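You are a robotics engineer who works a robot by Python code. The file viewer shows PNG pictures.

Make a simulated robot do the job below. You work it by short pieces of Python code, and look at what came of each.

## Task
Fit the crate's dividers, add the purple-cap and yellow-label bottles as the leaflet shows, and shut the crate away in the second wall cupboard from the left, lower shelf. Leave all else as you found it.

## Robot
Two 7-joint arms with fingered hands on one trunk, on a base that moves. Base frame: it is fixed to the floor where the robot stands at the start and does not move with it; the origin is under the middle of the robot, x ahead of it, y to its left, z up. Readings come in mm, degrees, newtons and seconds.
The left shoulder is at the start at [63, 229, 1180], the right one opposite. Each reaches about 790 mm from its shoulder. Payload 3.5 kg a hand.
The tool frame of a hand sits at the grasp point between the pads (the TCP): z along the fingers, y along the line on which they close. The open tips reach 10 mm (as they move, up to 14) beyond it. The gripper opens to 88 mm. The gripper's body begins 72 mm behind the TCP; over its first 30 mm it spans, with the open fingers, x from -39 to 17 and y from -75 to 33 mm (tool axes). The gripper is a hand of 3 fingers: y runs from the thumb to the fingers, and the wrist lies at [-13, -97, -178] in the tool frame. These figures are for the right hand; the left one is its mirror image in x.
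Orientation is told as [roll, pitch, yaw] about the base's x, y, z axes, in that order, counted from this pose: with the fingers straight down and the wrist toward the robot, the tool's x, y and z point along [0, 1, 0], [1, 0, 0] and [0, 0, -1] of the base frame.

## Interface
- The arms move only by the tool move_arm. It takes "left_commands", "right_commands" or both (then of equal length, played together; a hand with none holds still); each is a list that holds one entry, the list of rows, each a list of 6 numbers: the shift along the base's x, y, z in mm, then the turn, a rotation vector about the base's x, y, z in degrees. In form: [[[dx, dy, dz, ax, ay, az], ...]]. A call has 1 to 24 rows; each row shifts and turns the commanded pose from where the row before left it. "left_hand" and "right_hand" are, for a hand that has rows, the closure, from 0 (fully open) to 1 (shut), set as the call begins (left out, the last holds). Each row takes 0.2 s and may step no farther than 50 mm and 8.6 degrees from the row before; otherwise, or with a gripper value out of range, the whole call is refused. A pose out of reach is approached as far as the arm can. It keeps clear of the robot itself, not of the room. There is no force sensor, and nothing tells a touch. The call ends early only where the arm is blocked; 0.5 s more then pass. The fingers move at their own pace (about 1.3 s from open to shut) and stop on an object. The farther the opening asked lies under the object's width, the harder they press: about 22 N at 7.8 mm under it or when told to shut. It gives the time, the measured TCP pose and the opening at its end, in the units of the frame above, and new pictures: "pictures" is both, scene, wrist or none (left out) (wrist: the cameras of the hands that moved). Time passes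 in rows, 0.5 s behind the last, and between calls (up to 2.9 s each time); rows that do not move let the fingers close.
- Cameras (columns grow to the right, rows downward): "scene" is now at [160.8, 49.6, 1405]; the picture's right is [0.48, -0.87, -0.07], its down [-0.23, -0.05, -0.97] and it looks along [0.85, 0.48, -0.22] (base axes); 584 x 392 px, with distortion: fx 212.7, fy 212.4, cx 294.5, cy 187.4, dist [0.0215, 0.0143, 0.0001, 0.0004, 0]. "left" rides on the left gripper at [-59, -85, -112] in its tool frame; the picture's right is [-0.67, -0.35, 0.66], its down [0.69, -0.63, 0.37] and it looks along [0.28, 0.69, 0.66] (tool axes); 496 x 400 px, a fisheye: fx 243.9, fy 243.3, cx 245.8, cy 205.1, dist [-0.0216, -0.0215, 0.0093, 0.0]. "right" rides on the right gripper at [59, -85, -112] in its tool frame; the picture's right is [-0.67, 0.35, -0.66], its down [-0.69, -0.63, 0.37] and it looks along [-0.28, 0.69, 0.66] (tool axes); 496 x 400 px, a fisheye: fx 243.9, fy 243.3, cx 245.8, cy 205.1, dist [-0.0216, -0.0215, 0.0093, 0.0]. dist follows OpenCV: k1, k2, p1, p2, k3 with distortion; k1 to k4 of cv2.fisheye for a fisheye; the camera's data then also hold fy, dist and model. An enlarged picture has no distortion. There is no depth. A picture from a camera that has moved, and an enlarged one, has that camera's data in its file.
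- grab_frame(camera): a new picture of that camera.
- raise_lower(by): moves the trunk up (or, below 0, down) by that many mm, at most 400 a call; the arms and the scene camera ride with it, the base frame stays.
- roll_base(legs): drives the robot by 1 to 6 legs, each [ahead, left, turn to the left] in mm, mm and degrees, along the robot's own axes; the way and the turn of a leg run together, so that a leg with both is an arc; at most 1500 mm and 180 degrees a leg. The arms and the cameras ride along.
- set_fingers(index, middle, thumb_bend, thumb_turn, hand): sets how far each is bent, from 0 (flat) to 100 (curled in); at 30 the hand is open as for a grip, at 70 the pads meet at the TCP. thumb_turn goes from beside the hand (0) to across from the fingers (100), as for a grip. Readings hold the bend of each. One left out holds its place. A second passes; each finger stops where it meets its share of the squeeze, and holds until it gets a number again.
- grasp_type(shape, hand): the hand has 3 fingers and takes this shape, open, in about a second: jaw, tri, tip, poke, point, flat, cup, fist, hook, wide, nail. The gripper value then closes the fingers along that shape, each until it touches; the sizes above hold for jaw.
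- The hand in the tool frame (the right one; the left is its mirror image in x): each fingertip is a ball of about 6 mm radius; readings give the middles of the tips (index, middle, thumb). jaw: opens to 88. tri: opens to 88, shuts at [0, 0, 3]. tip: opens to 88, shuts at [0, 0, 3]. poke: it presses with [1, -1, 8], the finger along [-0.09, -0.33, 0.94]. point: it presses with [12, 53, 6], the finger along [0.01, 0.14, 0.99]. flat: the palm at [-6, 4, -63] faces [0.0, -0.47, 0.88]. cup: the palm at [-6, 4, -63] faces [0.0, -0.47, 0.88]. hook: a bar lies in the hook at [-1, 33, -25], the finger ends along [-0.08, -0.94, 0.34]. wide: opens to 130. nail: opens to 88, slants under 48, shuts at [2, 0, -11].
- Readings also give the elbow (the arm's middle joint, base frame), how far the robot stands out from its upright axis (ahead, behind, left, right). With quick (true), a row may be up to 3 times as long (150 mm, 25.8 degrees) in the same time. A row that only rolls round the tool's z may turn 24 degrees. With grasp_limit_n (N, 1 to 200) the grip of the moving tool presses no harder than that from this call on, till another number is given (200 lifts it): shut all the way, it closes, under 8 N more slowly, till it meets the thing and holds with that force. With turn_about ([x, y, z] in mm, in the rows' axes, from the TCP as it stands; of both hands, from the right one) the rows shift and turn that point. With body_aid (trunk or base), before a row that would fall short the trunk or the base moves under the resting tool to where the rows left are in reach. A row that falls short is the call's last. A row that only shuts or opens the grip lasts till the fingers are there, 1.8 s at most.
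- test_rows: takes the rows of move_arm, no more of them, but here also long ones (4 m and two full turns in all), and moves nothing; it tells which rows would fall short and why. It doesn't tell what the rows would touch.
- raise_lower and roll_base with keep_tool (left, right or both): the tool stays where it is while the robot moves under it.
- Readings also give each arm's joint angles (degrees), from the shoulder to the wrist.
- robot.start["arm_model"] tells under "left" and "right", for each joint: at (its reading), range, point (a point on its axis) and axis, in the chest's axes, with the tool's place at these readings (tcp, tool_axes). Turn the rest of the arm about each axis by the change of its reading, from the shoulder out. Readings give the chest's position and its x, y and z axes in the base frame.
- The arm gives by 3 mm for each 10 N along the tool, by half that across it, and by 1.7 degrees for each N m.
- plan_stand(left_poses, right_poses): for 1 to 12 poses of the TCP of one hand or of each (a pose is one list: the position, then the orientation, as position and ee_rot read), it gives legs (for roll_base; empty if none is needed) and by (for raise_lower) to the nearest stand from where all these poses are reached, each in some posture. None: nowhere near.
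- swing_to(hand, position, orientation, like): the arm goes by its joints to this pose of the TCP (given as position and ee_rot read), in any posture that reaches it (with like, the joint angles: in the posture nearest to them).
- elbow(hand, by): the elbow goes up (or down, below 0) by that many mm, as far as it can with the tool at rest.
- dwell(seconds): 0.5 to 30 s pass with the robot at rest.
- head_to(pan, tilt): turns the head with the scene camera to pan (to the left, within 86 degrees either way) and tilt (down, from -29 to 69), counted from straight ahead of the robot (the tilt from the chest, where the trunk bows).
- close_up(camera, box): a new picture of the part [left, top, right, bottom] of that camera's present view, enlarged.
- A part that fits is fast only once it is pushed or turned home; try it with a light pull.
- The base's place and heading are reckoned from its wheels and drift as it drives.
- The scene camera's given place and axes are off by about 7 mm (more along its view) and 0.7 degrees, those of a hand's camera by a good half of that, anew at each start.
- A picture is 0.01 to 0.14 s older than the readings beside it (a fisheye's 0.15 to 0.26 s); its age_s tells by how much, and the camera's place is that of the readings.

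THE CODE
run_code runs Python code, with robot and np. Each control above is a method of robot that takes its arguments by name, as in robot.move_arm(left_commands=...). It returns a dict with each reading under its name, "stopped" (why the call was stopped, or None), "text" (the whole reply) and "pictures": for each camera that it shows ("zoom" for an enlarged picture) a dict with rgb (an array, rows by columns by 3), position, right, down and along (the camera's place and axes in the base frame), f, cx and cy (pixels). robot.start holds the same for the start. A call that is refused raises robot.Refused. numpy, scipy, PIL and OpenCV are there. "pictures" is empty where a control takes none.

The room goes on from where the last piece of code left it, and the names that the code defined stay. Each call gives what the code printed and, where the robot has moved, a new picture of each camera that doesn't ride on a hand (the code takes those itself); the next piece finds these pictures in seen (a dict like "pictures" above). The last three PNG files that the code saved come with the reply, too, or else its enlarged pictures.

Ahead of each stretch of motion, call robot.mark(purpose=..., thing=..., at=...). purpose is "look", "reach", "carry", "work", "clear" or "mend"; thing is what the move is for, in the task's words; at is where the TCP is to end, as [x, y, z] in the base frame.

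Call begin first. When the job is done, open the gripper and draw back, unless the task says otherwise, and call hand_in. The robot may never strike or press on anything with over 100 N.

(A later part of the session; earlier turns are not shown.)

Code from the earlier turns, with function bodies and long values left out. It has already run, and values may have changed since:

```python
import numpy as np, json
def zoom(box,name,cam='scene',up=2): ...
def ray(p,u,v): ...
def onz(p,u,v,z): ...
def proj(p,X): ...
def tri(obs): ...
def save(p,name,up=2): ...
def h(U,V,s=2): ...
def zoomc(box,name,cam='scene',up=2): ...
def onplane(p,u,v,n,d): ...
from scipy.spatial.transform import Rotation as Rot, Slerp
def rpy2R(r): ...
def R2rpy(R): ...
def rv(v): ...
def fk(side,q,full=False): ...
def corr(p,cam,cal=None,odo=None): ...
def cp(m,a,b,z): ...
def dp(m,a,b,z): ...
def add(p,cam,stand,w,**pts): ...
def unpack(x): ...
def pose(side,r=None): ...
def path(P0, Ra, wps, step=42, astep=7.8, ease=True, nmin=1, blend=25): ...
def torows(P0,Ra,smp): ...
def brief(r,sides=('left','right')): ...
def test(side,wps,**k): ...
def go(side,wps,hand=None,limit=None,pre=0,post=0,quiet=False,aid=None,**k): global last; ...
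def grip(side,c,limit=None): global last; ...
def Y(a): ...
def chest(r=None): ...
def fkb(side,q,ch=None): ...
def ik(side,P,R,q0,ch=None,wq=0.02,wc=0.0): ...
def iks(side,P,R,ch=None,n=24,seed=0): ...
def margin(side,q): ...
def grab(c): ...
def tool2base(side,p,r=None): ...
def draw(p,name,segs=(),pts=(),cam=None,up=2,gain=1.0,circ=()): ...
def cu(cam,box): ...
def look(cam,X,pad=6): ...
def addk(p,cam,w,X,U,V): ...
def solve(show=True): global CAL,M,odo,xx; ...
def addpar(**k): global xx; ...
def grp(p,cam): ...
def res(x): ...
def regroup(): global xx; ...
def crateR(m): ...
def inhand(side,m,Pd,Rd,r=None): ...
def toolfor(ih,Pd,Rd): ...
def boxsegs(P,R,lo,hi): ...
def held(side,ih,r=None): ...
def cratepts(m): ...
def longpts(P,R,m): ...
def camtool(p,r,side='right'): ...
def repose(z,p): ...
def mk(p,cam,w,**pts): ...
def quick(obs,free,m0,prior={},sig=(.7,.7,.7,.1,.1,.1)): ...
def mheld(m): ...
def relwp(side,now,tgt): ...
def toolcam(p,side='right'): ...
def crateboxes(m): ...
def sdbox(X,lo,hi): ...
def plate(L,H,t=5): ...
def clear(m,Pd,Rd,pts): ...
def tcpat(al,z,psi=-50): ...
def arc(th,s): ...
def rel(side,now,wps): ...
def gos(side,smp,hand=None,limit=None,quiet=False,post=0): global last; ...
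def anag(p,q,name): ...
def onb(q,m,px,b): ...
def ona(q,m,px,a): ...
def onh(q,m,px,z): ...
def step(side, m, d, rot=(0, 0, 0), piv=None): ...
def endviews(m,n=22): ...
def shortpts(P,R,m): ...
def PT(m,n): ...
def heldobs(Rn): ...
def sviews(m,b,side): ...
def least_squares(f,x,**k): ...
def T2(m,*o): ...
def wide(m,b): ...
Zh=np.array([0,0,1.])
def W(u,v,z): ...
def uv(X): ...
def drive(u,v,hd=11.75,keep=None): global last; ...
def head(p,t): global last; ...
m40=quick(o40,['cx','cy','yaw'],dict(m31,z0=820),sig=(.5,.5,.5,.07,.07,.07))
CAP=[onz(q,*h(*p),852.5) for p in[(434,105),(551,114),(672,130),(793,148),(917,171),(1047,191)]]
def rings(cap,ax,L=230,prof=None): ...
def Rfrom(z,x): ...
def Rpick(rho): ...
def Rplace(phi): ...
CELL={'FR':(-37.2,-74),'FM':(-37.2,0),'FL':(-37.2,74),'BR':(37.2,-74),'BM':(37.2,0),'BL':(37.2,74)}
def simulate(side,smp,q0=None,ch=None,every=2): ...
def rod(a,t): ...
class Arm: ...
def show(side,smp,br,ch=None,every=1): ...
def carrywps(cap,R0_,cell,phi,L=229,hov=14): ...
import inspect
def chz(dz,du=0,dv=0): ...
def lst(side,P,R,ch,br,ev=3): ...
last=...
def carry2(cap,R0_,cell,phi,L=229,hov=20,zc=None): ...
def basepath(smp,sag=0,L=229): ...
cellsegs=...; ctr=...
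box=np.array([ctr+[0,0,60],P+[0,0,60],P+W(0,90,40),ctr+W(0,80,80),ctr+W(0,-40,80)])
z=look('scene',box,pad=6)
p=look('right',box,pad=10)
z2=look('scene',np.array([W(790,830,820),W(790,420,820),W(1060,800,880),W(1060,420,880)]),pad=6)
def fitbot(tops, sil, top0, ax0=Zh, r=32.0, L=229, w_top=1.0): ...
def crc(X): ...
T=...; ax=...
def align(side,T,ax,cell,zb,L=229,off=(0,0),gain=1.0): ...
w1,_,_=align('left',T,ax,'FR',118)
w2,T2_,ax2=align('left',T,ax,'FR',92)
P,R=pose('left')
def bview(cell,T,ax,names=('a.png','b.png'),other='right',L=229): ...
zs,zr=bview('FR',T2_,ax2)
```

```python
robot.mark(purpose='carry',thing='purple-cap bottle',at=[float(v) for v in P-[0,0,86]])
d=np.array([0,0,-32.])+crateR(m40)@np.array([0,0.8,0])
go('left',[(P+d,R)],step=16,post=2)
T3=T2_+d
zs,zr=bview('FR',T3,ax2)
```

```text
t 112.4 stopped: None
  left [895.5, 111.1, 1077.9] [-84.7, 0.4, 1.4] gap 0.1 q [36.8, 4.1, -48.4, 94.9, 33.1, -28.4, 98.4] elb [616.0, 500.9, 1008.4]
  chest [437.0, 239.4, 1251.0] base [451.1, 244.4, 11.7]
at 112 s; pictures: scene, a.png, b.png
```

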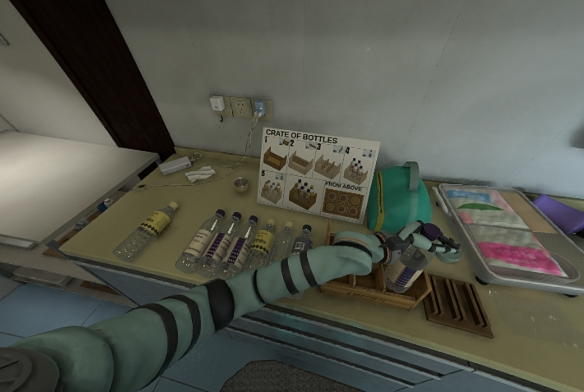

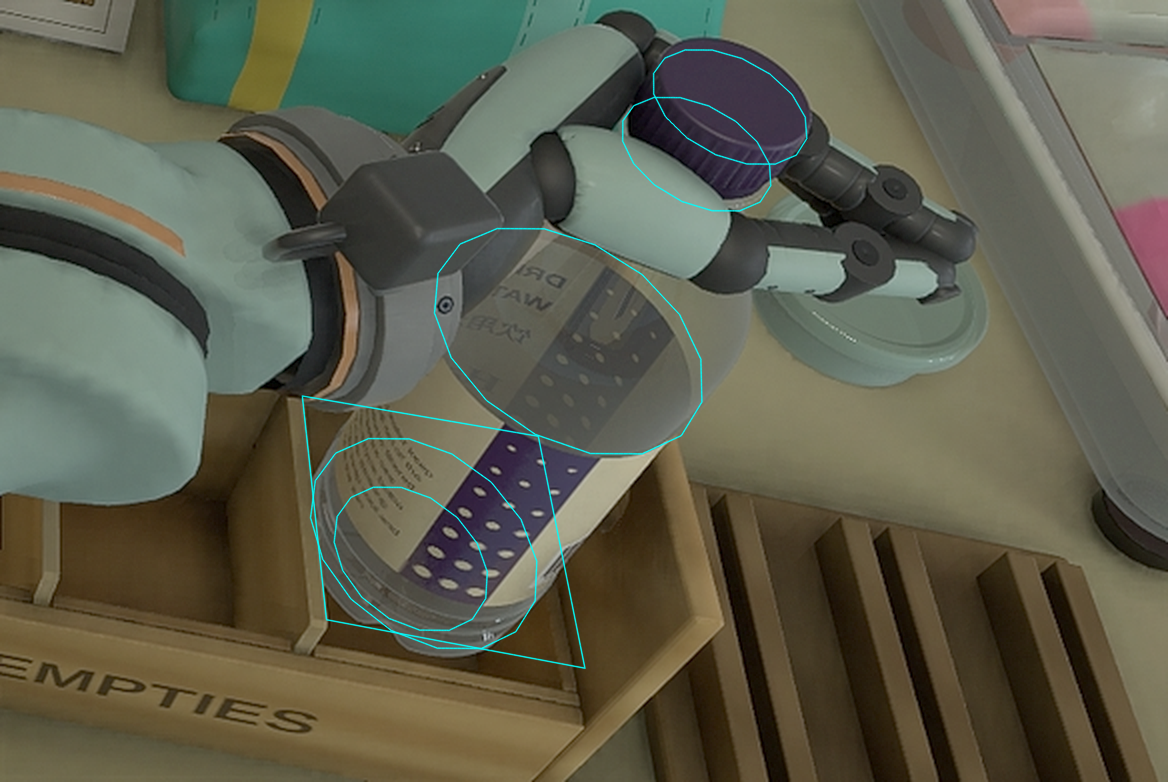

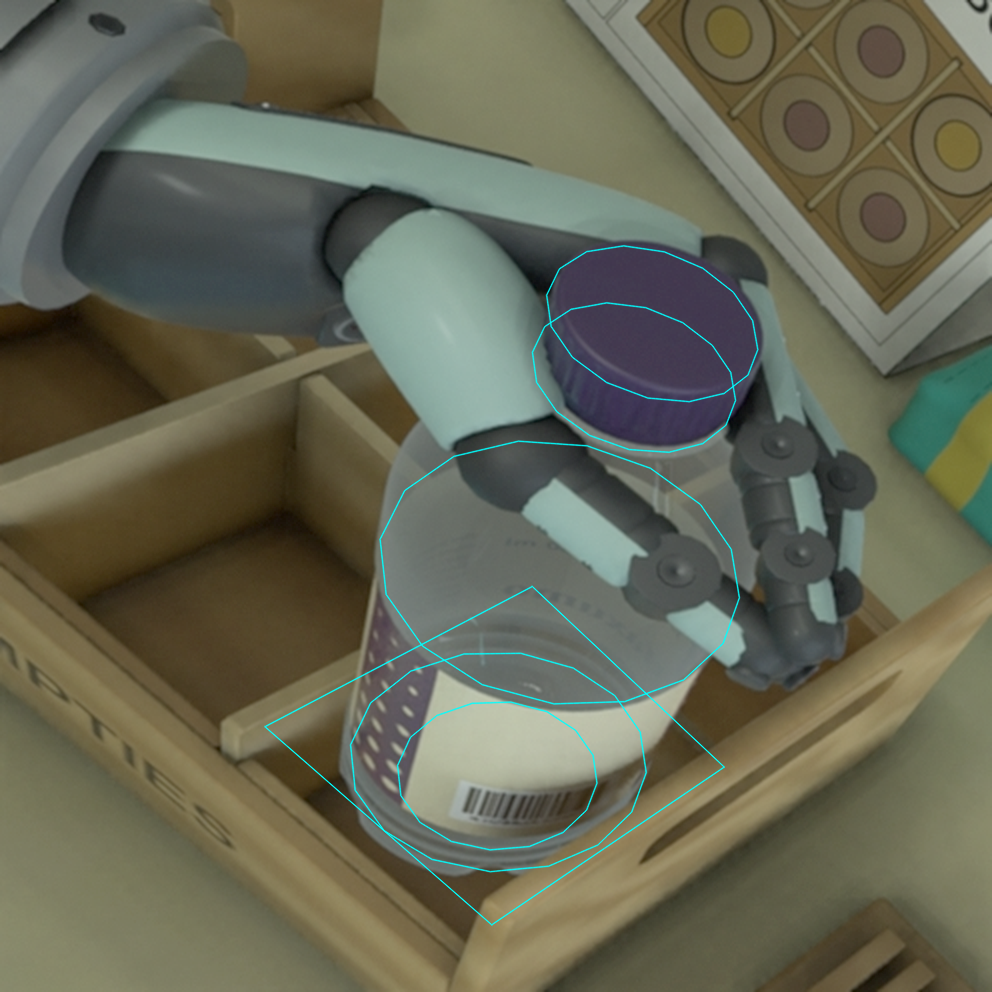

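```python
P,R=pose('left')
d1=crateR(m40)@np.array([1.2,0,-8.]);d=crateR(m40)@np.array([1.2,0,-55.])
go('left',[(P+d1,R),(P+d,R)],step=16,post=2,blend=3)
T4=T3+d+[0,0,2]
zs,zr=bview('FR',T4,ax2)
print(crc(T4))
```

```text
t 114.3 stopped: None
  left [897.7, 110.7, 1022.7] [-84.7, 0.4, 1.4] gap 0.1 q [35.3, 4.8, -52.5, 86.8, 31.7, -16.6, 92.8] elb [609.8, 504.2, 1002.6]
  chest [436.9, 239.4, 1251.0] base [451.1, 244.4, 11.7]
[-36.  -73.2 236. ]
at 114 s; pictures: scene, a.png, b.png
```

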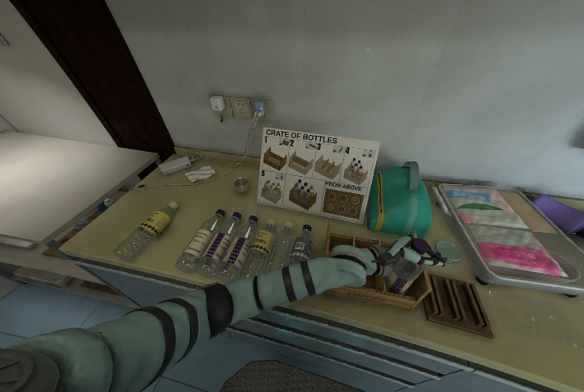

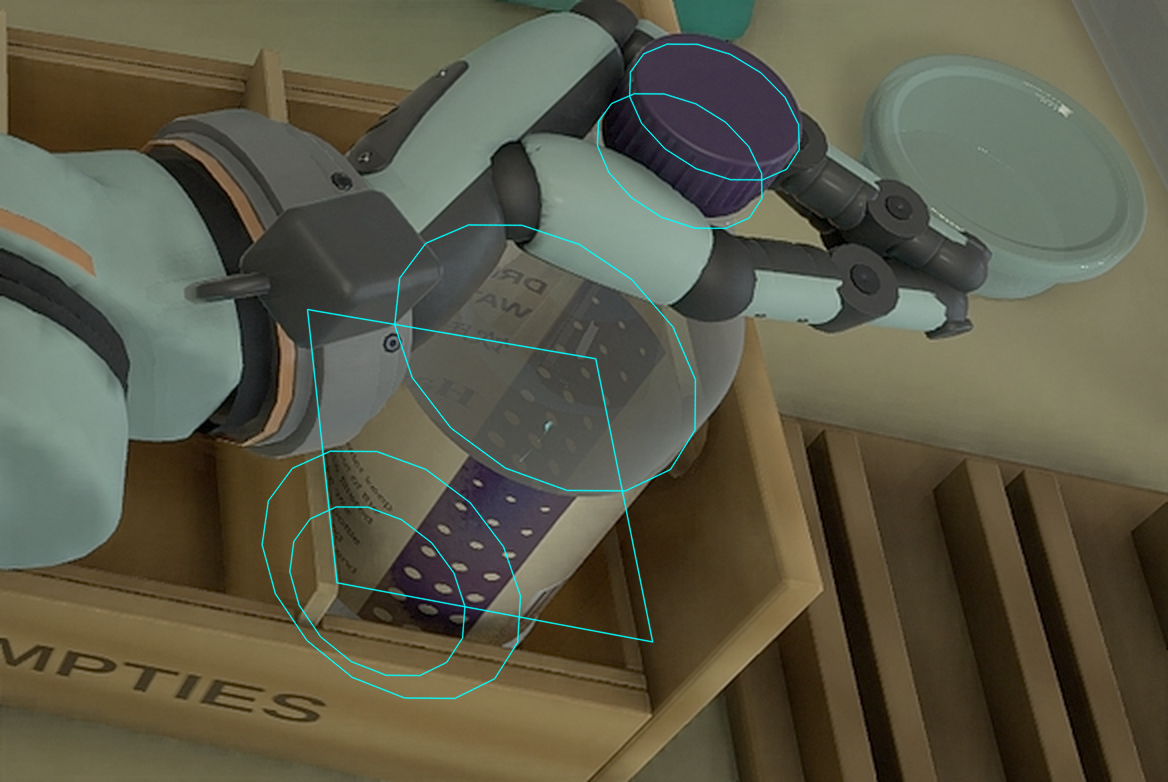

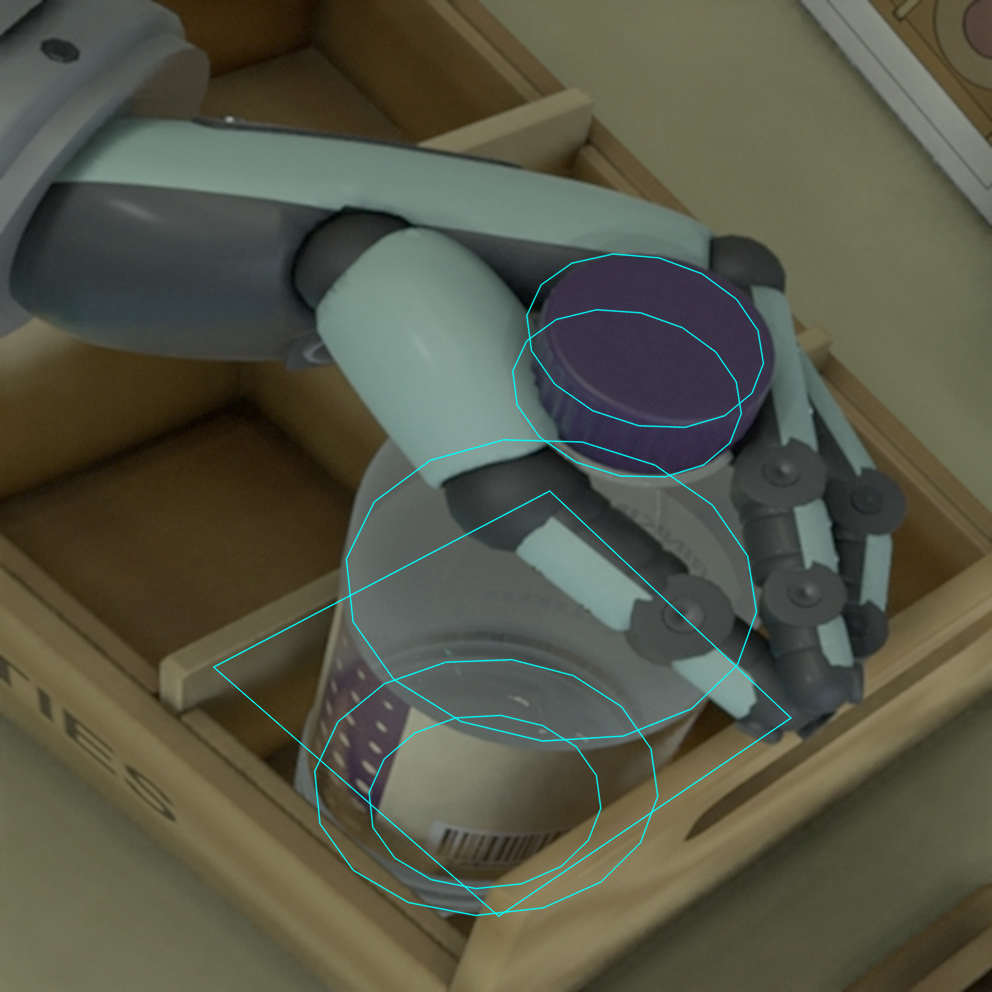

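```python
P,R=pose('left')
robot.mark(purpose='clear',thing='purple-cap bottle',at=[float(v) for v in P-R[:,2]*80+[0,0,55]])
grip('left',0.45,8)
zs,zr=bview('FR',cp(m40,*CELL['FR'],234),Zh)
R0_=Rpick(5)
G=CAP[2]+W(-21,3,1.5)
sl=Slerp([0,1],Rot.from_matrix([R,R0_]));r=lambda t:sl(t).as_matrix()
wret=[(P-R[:,2]*18+[0,0,4],R),(P-R[:,2]*85+[0,0,55],r(.03)),(W(975,300,1090),r(.45)),(W(1000,500,1020),r(.9)),(G+[0,0,75],R0_),(G+[0,0,50],R0_)]
smp=path(P,R,wret,step=46,astep=8.2,blend=15);print(len(smp),[uv(s[0]).round(0) for s in smp[:6]])
print(robot.test_rows(left_commands=[torows(P,R,smp)[:24]])['text'])
simulate('left',smp,every=3)
```

```text
t 116.0 stopped: None
  left [896.7, 111.9, 1022.5] [-84.7, 0.4, 1.4] gap 47.7 q [35.2, 4.9, -52.5, 87.1, 31.7, -16.7, 92.9] elb [606.7, 506.0, 1004.4]
  chest [436.9, 239.5, 1251.0] base [451.1, 244.4, 11.7]
  tips [[-4.9, 30.8, 2.8], [9.2, 29.7, 3.6], [0.3, -31.1, 2.3]] [48.0, 48.0, 48.0, 100.0]
20 [array([ 905.,  -54., 1032.]), array([ 911.,  -20., 1061.]), array([ 918.,   16., 1085.]), array([ 927.,   61., 1086.]), array([ 936.,  105., 1087.]), array([ 945.,  150., 1088.])]
every row is in reach
left fingertips at the last pose, as now bent (base frame): [[867.0, 799.0, 904.0], [854.0, 796.0, 904.0], [875.0, 738.0, 898.0]]
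0 [ 905.  -54. 1032.] [ 36.   9. -52.  90.  34. -18.  94.] m 32 e 0.0 elb [ 701.  387. 1008.]
3 [ 927.   61. 1086.] [ 33.  23. -40. 114.  43. -48. 111.] m 30 e 0.0 elb [ 697.  465. 1018.]
6 [ 954.  194. 1088.] [ 33.  36. -28. 125.  58. -80. 130.] m 19 e 0.0 elb [ 693.  535. 1052.]
9 [ 977.  318. 1084.] [  37.   50.  -24.  123.   76. -103.  146.] m 21 e 0.0 elb [ 696.  589. 1111.]
12 [ 988.  404. 1054.] [  45.   58.  -34.  115.   87. -122.  162.] m 10 e 0.0 elb [ 708.  605. 1157.]
15 [ 999.  490. 1024.] [  67.   66.  -67.  100.   97. -121.  172.] m 0 e 0.6 elb [ 736.  604. 1242.]
18 [1006.  573.  926.] [  62.   57.  -75.   77.   88. -115.  166.] m 6 e 0.0 elb [ 751.  580. 1197.]
19 [1006.  575.  904.] [  61.   55.  -76.   73.   85. -112.  164.] m 8 e 0.0 elb [ 753.  573. 1185.]
at 116 s; pictures: scene, a.png, b.png
```

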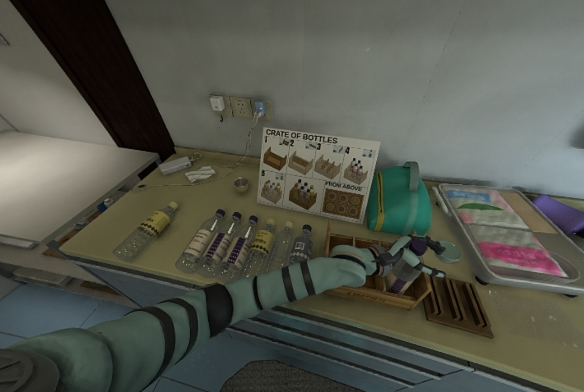

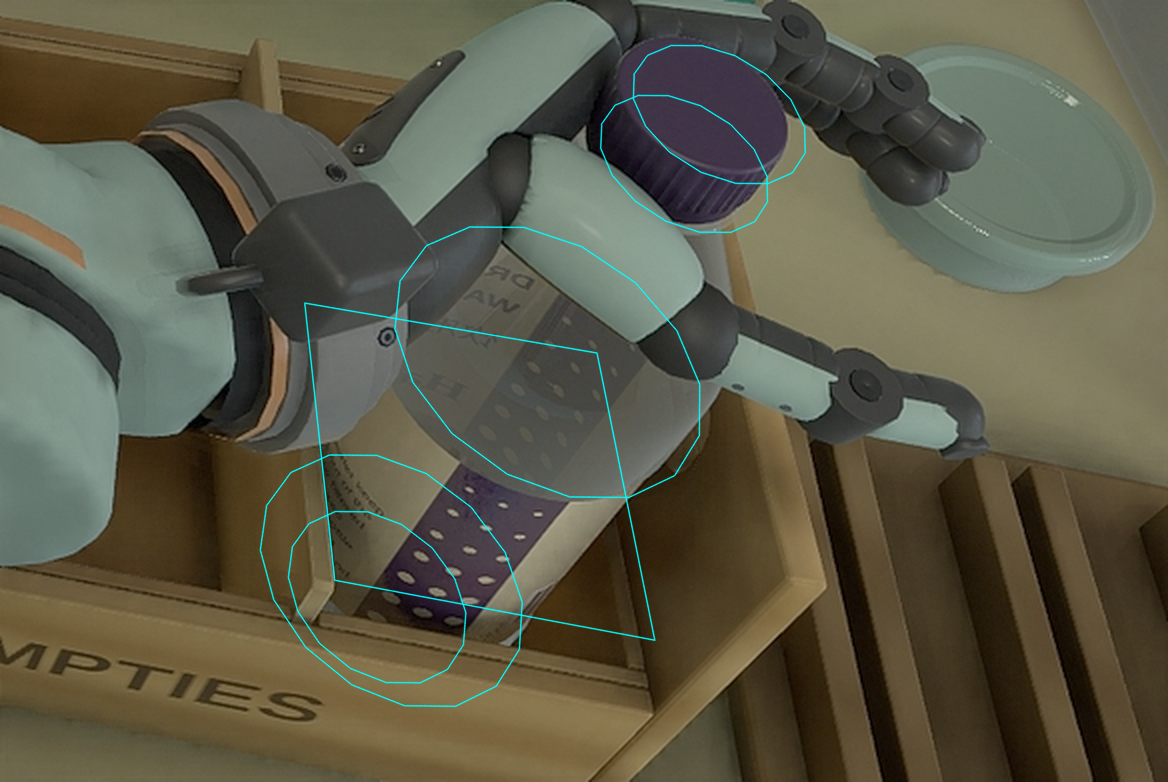

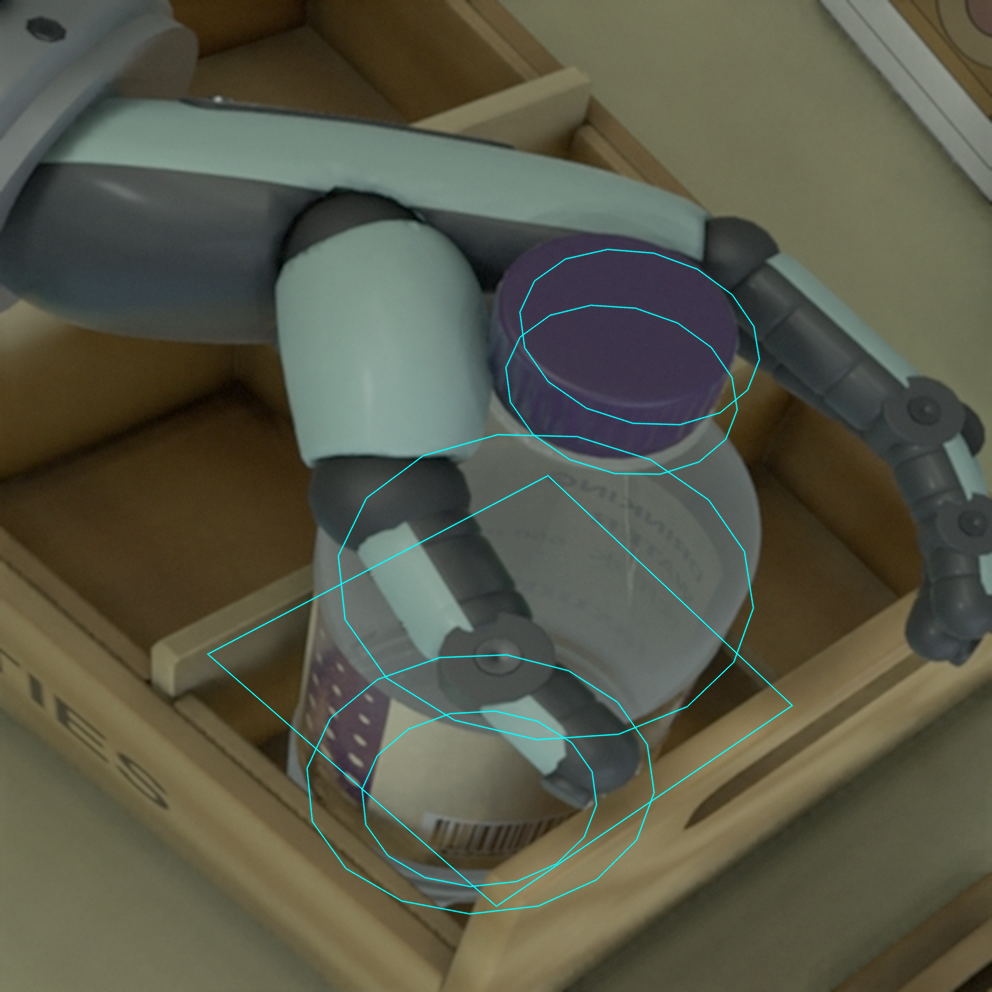

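```python
P,R=pose('left')
def retwps(P,R,G,R0_,back=28):
    sl=Slerp([0,1],Rot.from_matrix([R,R0_]));r=lambda t:sl(t).as_matrix()
    u,v,_=uv(G);Q=P-R[:,2]*(back+65)+[0,0,45];vq=uv(Q)[1];vm=max(vq+60,v-260)
    return [(P-R[:,2]*back+[0,0,2],R),(Q,r(.02)),(W(.5*(uv(Q)[0]+u)+15,vm,1090),r(.17)),(W(u-3,max(v-110,vm+40),1060),r(.55)),(W(u,v-15,985),r(.9)),(G+[0,0,75],R0_),(G+[0,0,50],R0_)]
wret=retwps(P,R,G,R0_)
smp=path(P,R,wret,step=46,astep=8.2,blend=15);print(len(smp),[uv(s[0]).round(0) for s in smp[:4]])
t=robot.test_rows(left_commands=[torows(P,R,smp)[:24]])['text'];print(t)
q=simulate('left',smp,every=3)
if t.startswith('every'):
    gos('left',smp[:4],quiet=True)
    robot.mark(purpose='reach',thing='purple-cap bottle',at=[float(v) for v in G])
    P,R=pose('left');gos('left',smp[4:],hand=0.55,post=1)
    tips=[tool2base('left',t) for t in last['left_fingertips']]
    z=look('scene',np.array([CAP[1]+[0,0,-40],CAP[4]+[0,0,-40],CAP[2]+[0,0,100]]),pad=14);draw(z,'a.png',pts=CAP+list(tips),cam='scene',gain=1.4);zs=z
    p=look('left',np.array([CAP[2],CAP[3]]+tips),pad=45);draw(p,'b.png',pts=CAP+list(tips),cam='left',gain=1.4);pl=p
```

```text
24 [array([ 905.,  -52., 1027.]), array([ 911.,  -15., 1050.]), array([ 918.,   21., 1074.]), array([ 927.,   64., 1078.])]
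every row is in reach
left fingertips at the last pose, as now bent (base frame): [[868.0, 797.0, 903.0], [854.0, 794.0, 903.0], [875.0, 737.0, 898.0]]
0 [ 905.  -52. 1027.] [ 36.   9. -53.  90.  34. -16.  94.] m 32 e 0.0 elb [ 701.  391. 1008.]
3 [ 927.   64. 1078.] [ 35.  28. -45. 109.  46. -29. 101.] m 35 e 0.0 elb [ 704.  490. 1034.]
6 [ 953.  195. 1084.] [ 35.  52. -42. 116.  63. -26.  99.] m 28 e 0.0 elb [ 682.  594. 1103.]
9 [ 978.  321. 1089.] [ 33.  72. -40. 112.  96. -22.  76.] m 32 e 0.1 elb [ 643.  652. 1180.]
12 [ 991.  396. 1074.] [ 36.  80. -39. 114.  79. -43. 112.] m 30 e 0.0 elb [ 632.  665. 1219.]
15 [1003.  468. 1057.] [ 44.  81. -44. 111.  80. -69. 130.] m 33 e 0.0 elb [ 646.  661. 1238.]
18 [1005.  520. 1017.] [ 52.  74. -53. 103.  82. -96. 148.] m 24 e 0.0 elb [ 682.  642. 1228.]
21 [1006.  566.  962.] [  58.   63.  -65.   86.   86. -117.  162.] m 10 e 0.0 elb [ 729.  604. 1203.]
23 [1006.  575.  904.] [  57.   54.  -69.   73.   82. -116.  164.] m 8 e 0.0 elb [ 747.  574. 1170.]
t 122.5 stopped: None
  left [870.7, 765.8, 904.4] [0.1, -5.0, 101.5] gap 39.3 q [64.3, 56.2, -81.8, 74.9, 87.3, -110.3, 165.6] elb [628.4, 717.7, 1194.0]
  chest [438.0, 240.9, 1249.7] base [451.1, 244.4, 11.7]
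at 123 s; pictures: scene, a.png, b.png
```

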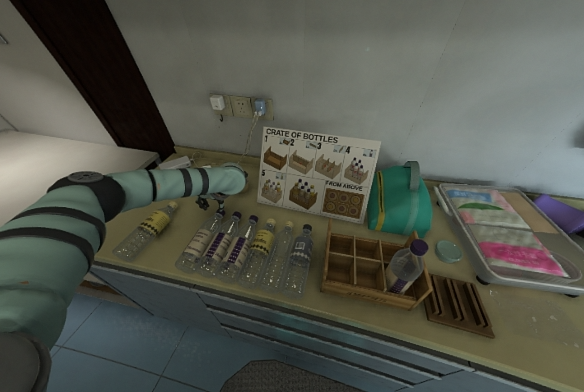

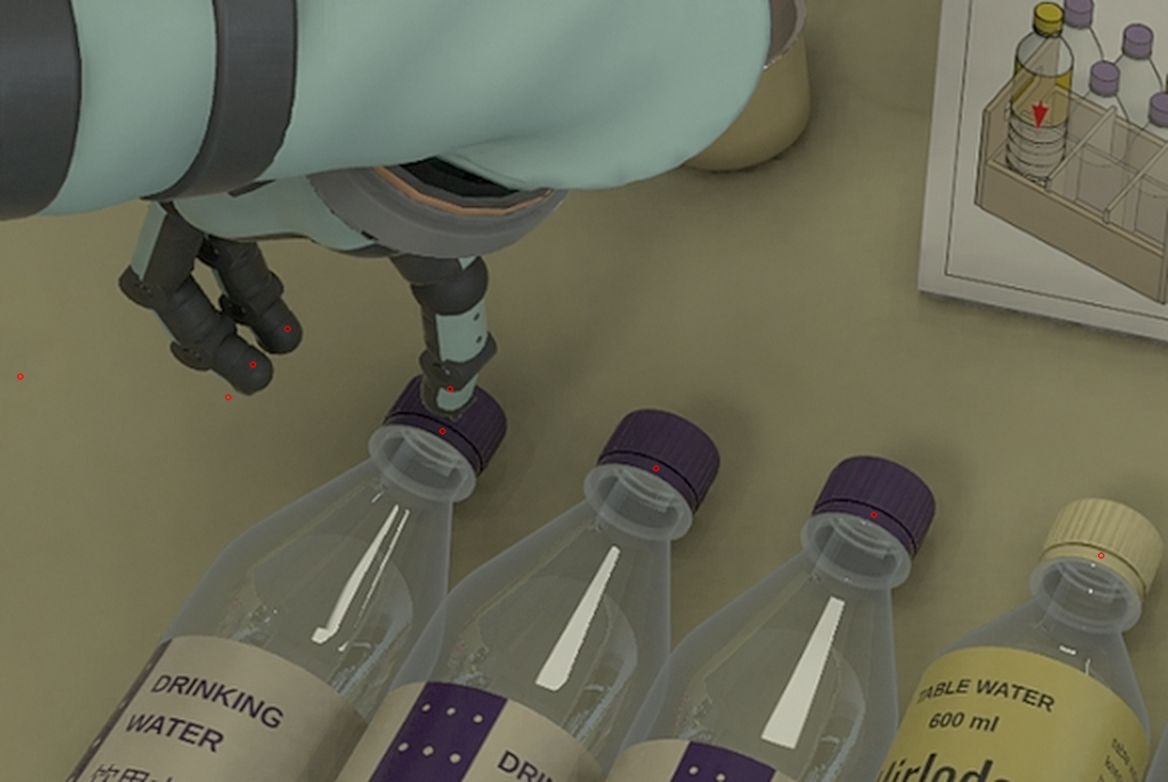

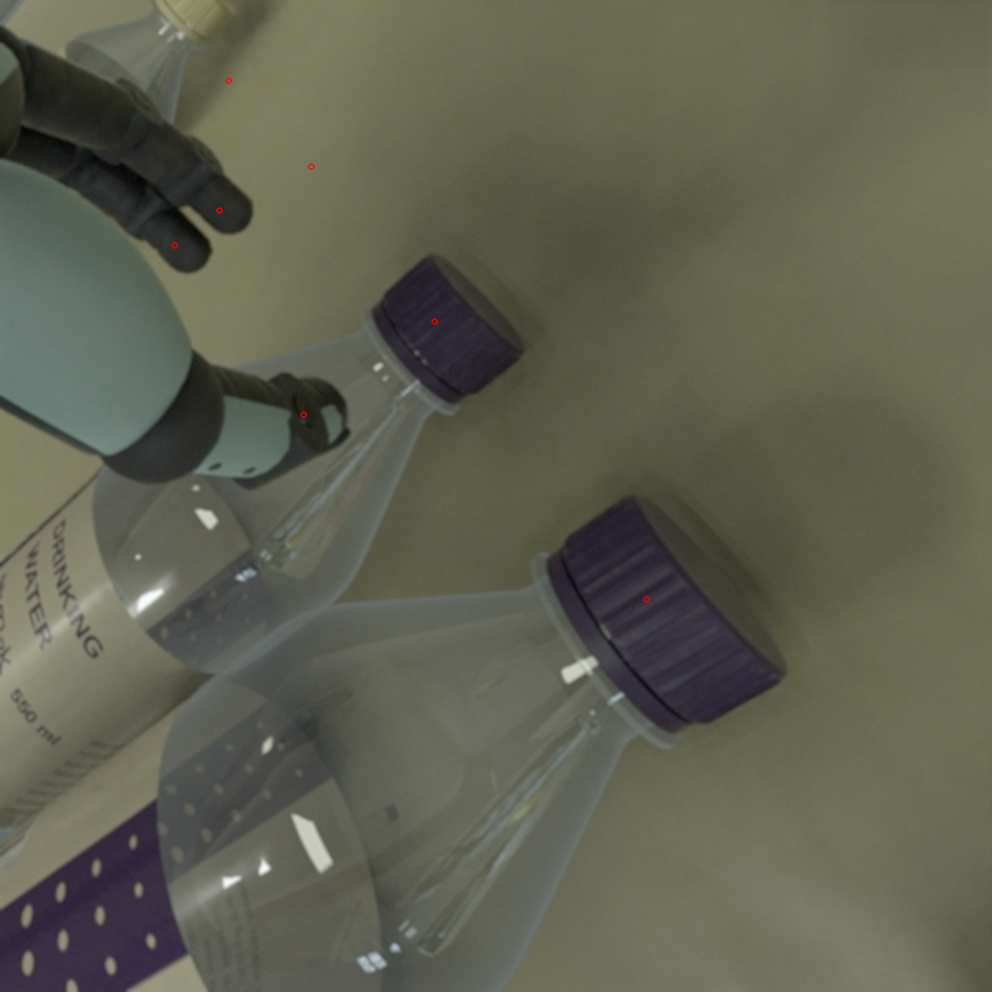

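```python
G=CAP[2]+W(-19.5,2.5,1.5)
go('left',[(G,R0_)],step=25)
grip('left',1.0,8)
P,R=pose('left')
z=look('scene',np.array([W(790,620,820),W(790,330,820),W(1060,620,920),W(1060,330,900)]),pad=6);draw(z,'a.png',pts=CAP,cam='scene',gain=1.4);zs=z
p=look('left',np.array([CAP[2]+W(10,0,0),CAP[2]-W(70,0,0),P+W(0,30,0),P-W(0,30,0)]),pad=40);draw(p,'b.png',pts=[CAP[2]]+[tool2base('left',t) for t in last['left_fingertips']],cam='left',gain=1.4);pl=p
```

```text
t 123.8 stopped: None
  left [869.6, 767.6, 854.3] [-0.1, -5.1, 102.0] gap 39.3 q [60.3, 51.0, -82.4, 67.2, 81.5, -103.7, 162.9] elb [631.4, 704.4, 1168.7]
  chest [438.1, 240.8, 1249.7] base [451.1, 244.4, 11.7]
t 124.9 stopped: None
  left [869.6, 767.4, 854.4] [-0.1, -5.1, 102.0] gap 23.8 q [60.4, 51.0, -82.4, 67.3, 81.5, -103.7, 163.0] elb [631.4, 704.4, 1168.7]
  chest [438.1, 240.8, 1249.7] base [451.1, 244.4, 11.7]
  tips [[-5.2, 14.1, 3.6], [9.6, 19.3, 4.5], [0.3, -21.7, 3.6]] [62.0, 57.0, 57.0, 100.0]
at 125 s; pictures: scene, a.png, b.png
```

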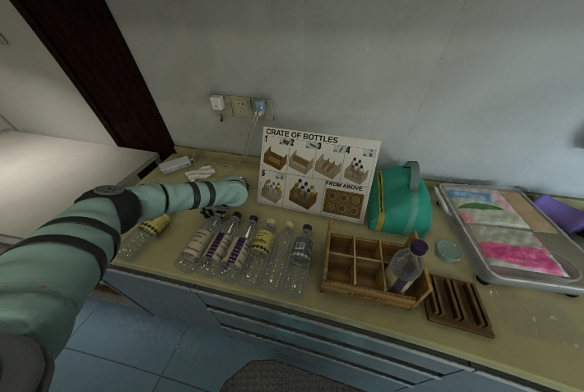

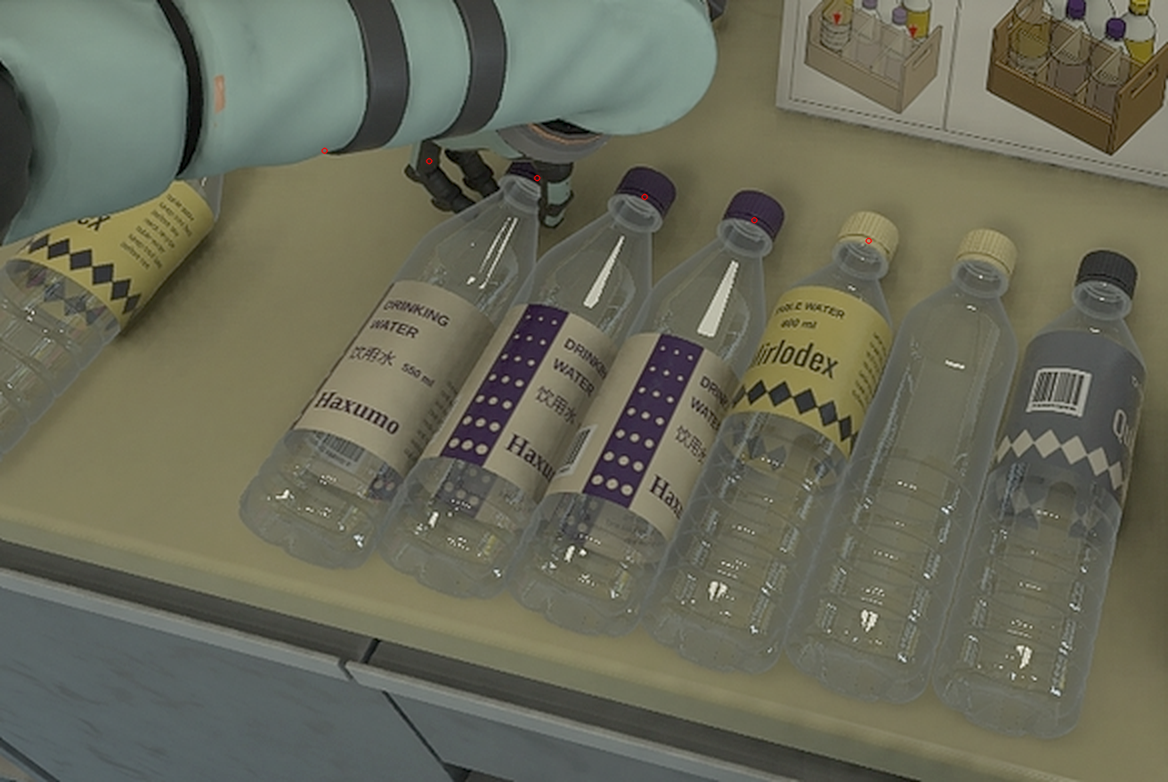

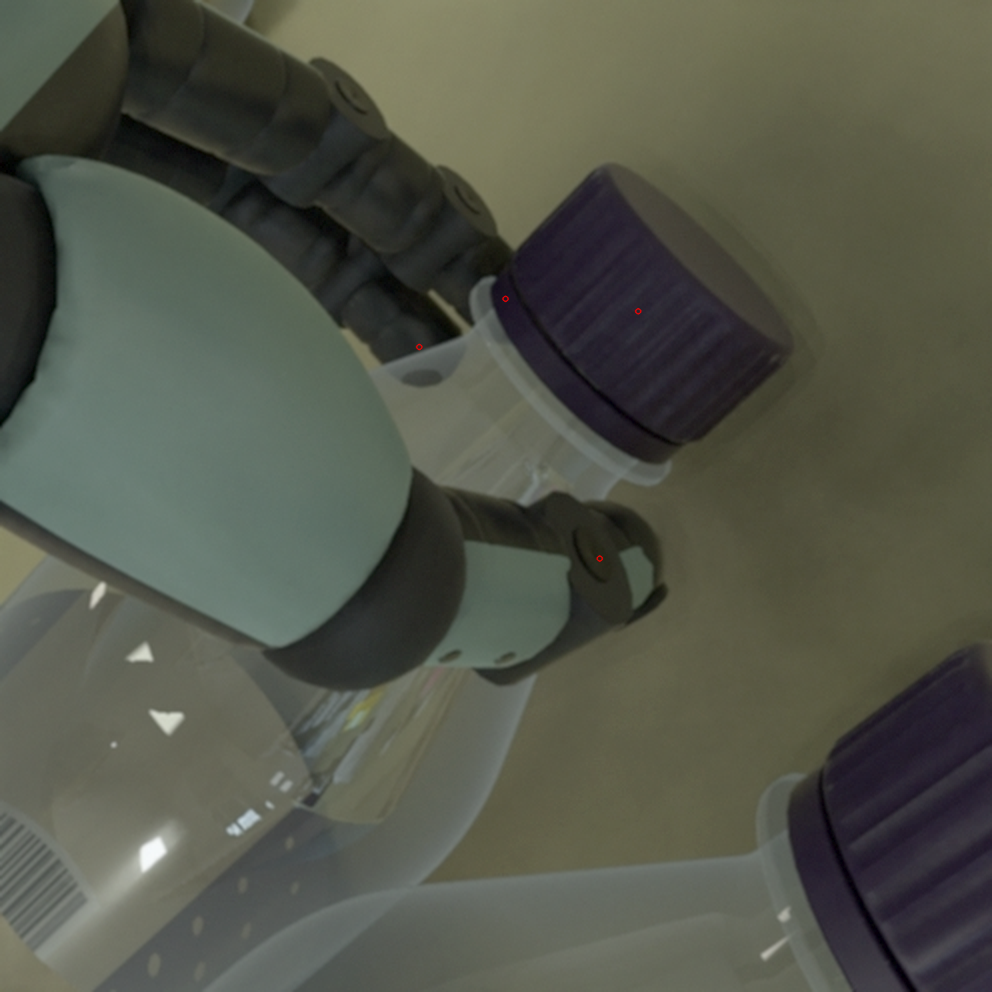

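```python
robot.mark(purpose='carry',thing='purple-cap bottle',at=[float(v) for v in cp(m40,*CELL['FM'],206)])
def carry3(G,R0_,cell,phi,Lb=200.5,hov=18,left=10):
    top=cp(m40,CELL[cell][0],CELL[cell][1]+left,0);R1=Rplace(phi)
    sl=Slerp([0,1],Rot.from_matrix([R0_,R1]));r=lambda t:sl(t).as_matrix()
    zc=820+139+22+Lb;u,v,_=uv(G);ut,vt,_=uv(top);v3=min(v-130,.5*(v+230))
    return [(G+W(0,8,25),r(.01)),(G+W(0,10,70),r(.03)),(W(u-2,v-12,1005),r(.17)),(W(u-10,v-62,1085),r(.44)),(W(985,v3,1152),r(.76)),(W(.5*(ut+970),min(max(vt+90,225),v3-30),zc),r(.97)),(top+[0,0,zc-820],R1),(top+[0,0,82+hov+Lb],R1)]
wc=carry3(G,R0_,'FM',100)
P,R=pose('left')
go('left',wc[:2],step=28,blend=8)
print(last['left_fingertips'],last['left_bend'])
P,R=pose('left')
z=look('scene',np.array([W(790,680,820),W(790,400,820),W(1060,680,950),W(1060,400,950)]),pad=6);draw(z,'a.png',segs=rings(P-R[:,0]*19.5,-R[:,0]),cam='scene',gain=1.4);zs=z
p=look('left',np.array([P-R[:,0]*30,P+R[:,0]*50,P+W(0,30,0),P-W(0,30,0)]),pad=40);draw(p,'b.png',segs=rings(P-R[:,0]*19.5,-R[:,0]),cam='left',gain=1.4);pl=p
smp=path(P,R,wc[2:],step=46,astep=8.2)
print(basepath(smp,8,209.5).round(0),len(smp))
print(robot.test_rows(left_commands=[torows(P,R,smp)[:24]])['text'])
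```

```text
t 126.2 stopped: None
  left [866.6, 778.3, 925.1] [-2.0, -2.5, 99.0] gap 21.4 q [63.6, 61.9, -78.9, 80.3, 85.6, -106.9, 161.5] elb [607.2, 736.7, 1211.6]
  chest [438.0, 241.0, 1249.6] base [451.1, 244.4, 11.7]
[[-5.2, 14.1, 2.0], [8.3, 19.0, 4.7], [-0.7, -19.0, 3.1]] [63.0, 58.0, 59.0, 100.0]
[[811. 598. 872.]
 [817. 602. 894.]
 [824. 603. 909.]
 [832. 602. 913.]
 [842. 598. 917.]
 [854. 591. 921.]
 [867. 581. 925.]
 [881. 561. 927.]
 [896. 536. 930.]
 [911. 509. 934.]
 [926. 479. 940.]
 [940. 446. 949.]
 [945. 398. 955.]
 [947. 344. 962.]
 [947. 289. 970.]
 [940. 241. 978.]
 [930. 197. 981.]
 [921. 153. 981.]
 [912. 109. 981.]
 [904.  70. 977.]
 [902.  59. 942.]
 [902.  59. 920.]] 22
every row is in reach
left fingertips at the last pose, as now bent (base frame): [[885.0, 240.0, 1124.0], [890.0, 239.0, 1110.0], [852.0, 239.0, 1119.0]]
at 126 s; pictures: scene, a.png, b.png
```

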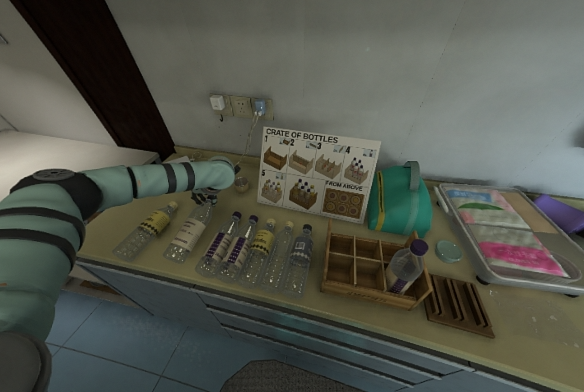

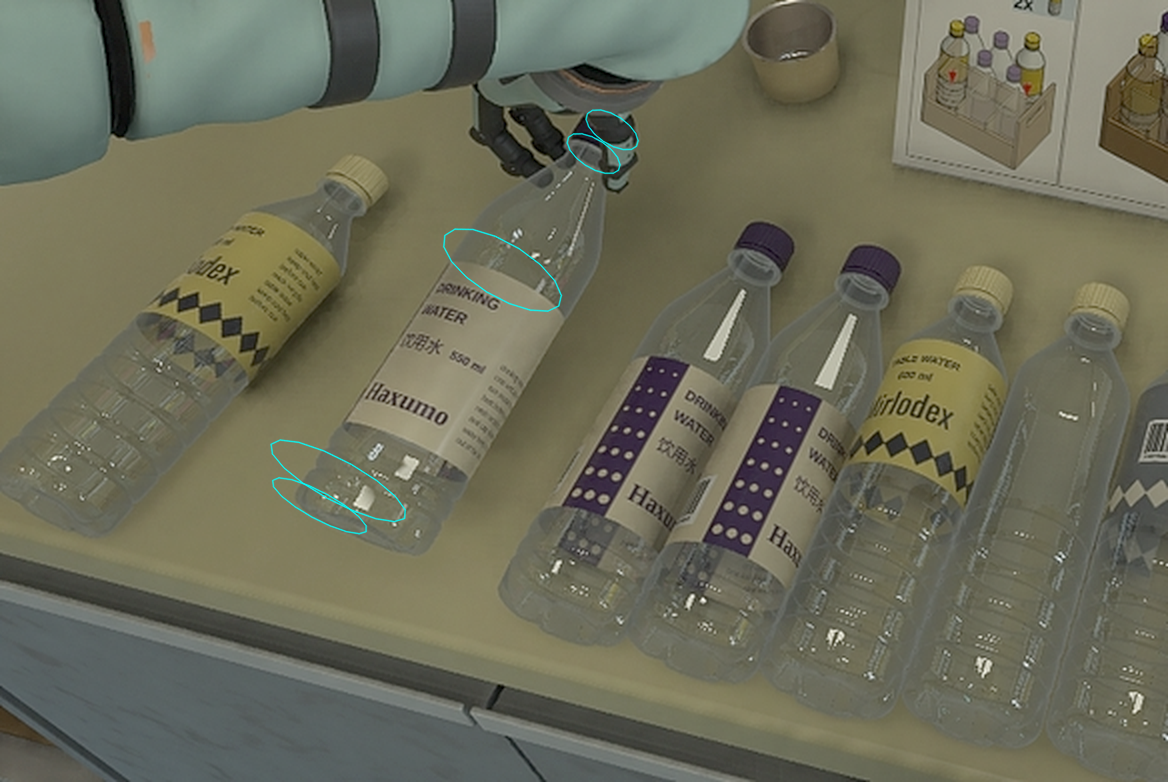

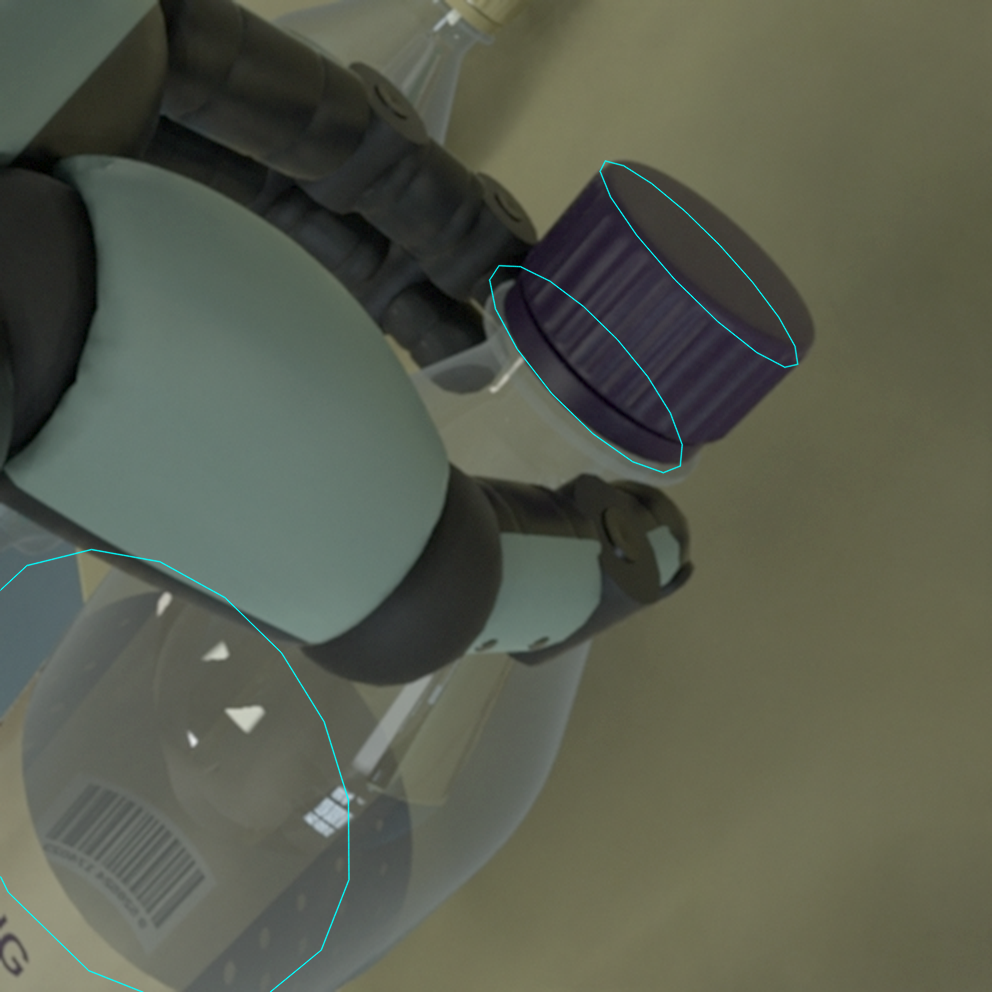

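```python
gos('left',smp,post=2)
P,R=pose('left');print(last['left_fingertips'],last['left_bend'])
zs,zr=bview('FM',P-R[:,0]*28.5,-R[:,0])
```

```text
t 131.9 stopped: None
  left [869.5, 240.3, 1119.5] [-89.9, 0.3, 2.0] gap 20.2 q [70.5, 45.3, -87.4, 115.8, 121.2, 33.8, 25.0] elb [674.0, 671.8, 1196.0]
  chest [436.2, 241.0, 1251.0] base [451.1, 244.4, 11.7]
[[-4.8, 12.6, 3.5], [9.0, 16.4, 3.2], [-1.0, -18.2, 3.0]] [64.0, 60.0, 60.0, 100.0]
at 132 s; pictures: scene, a.png, b.png
```

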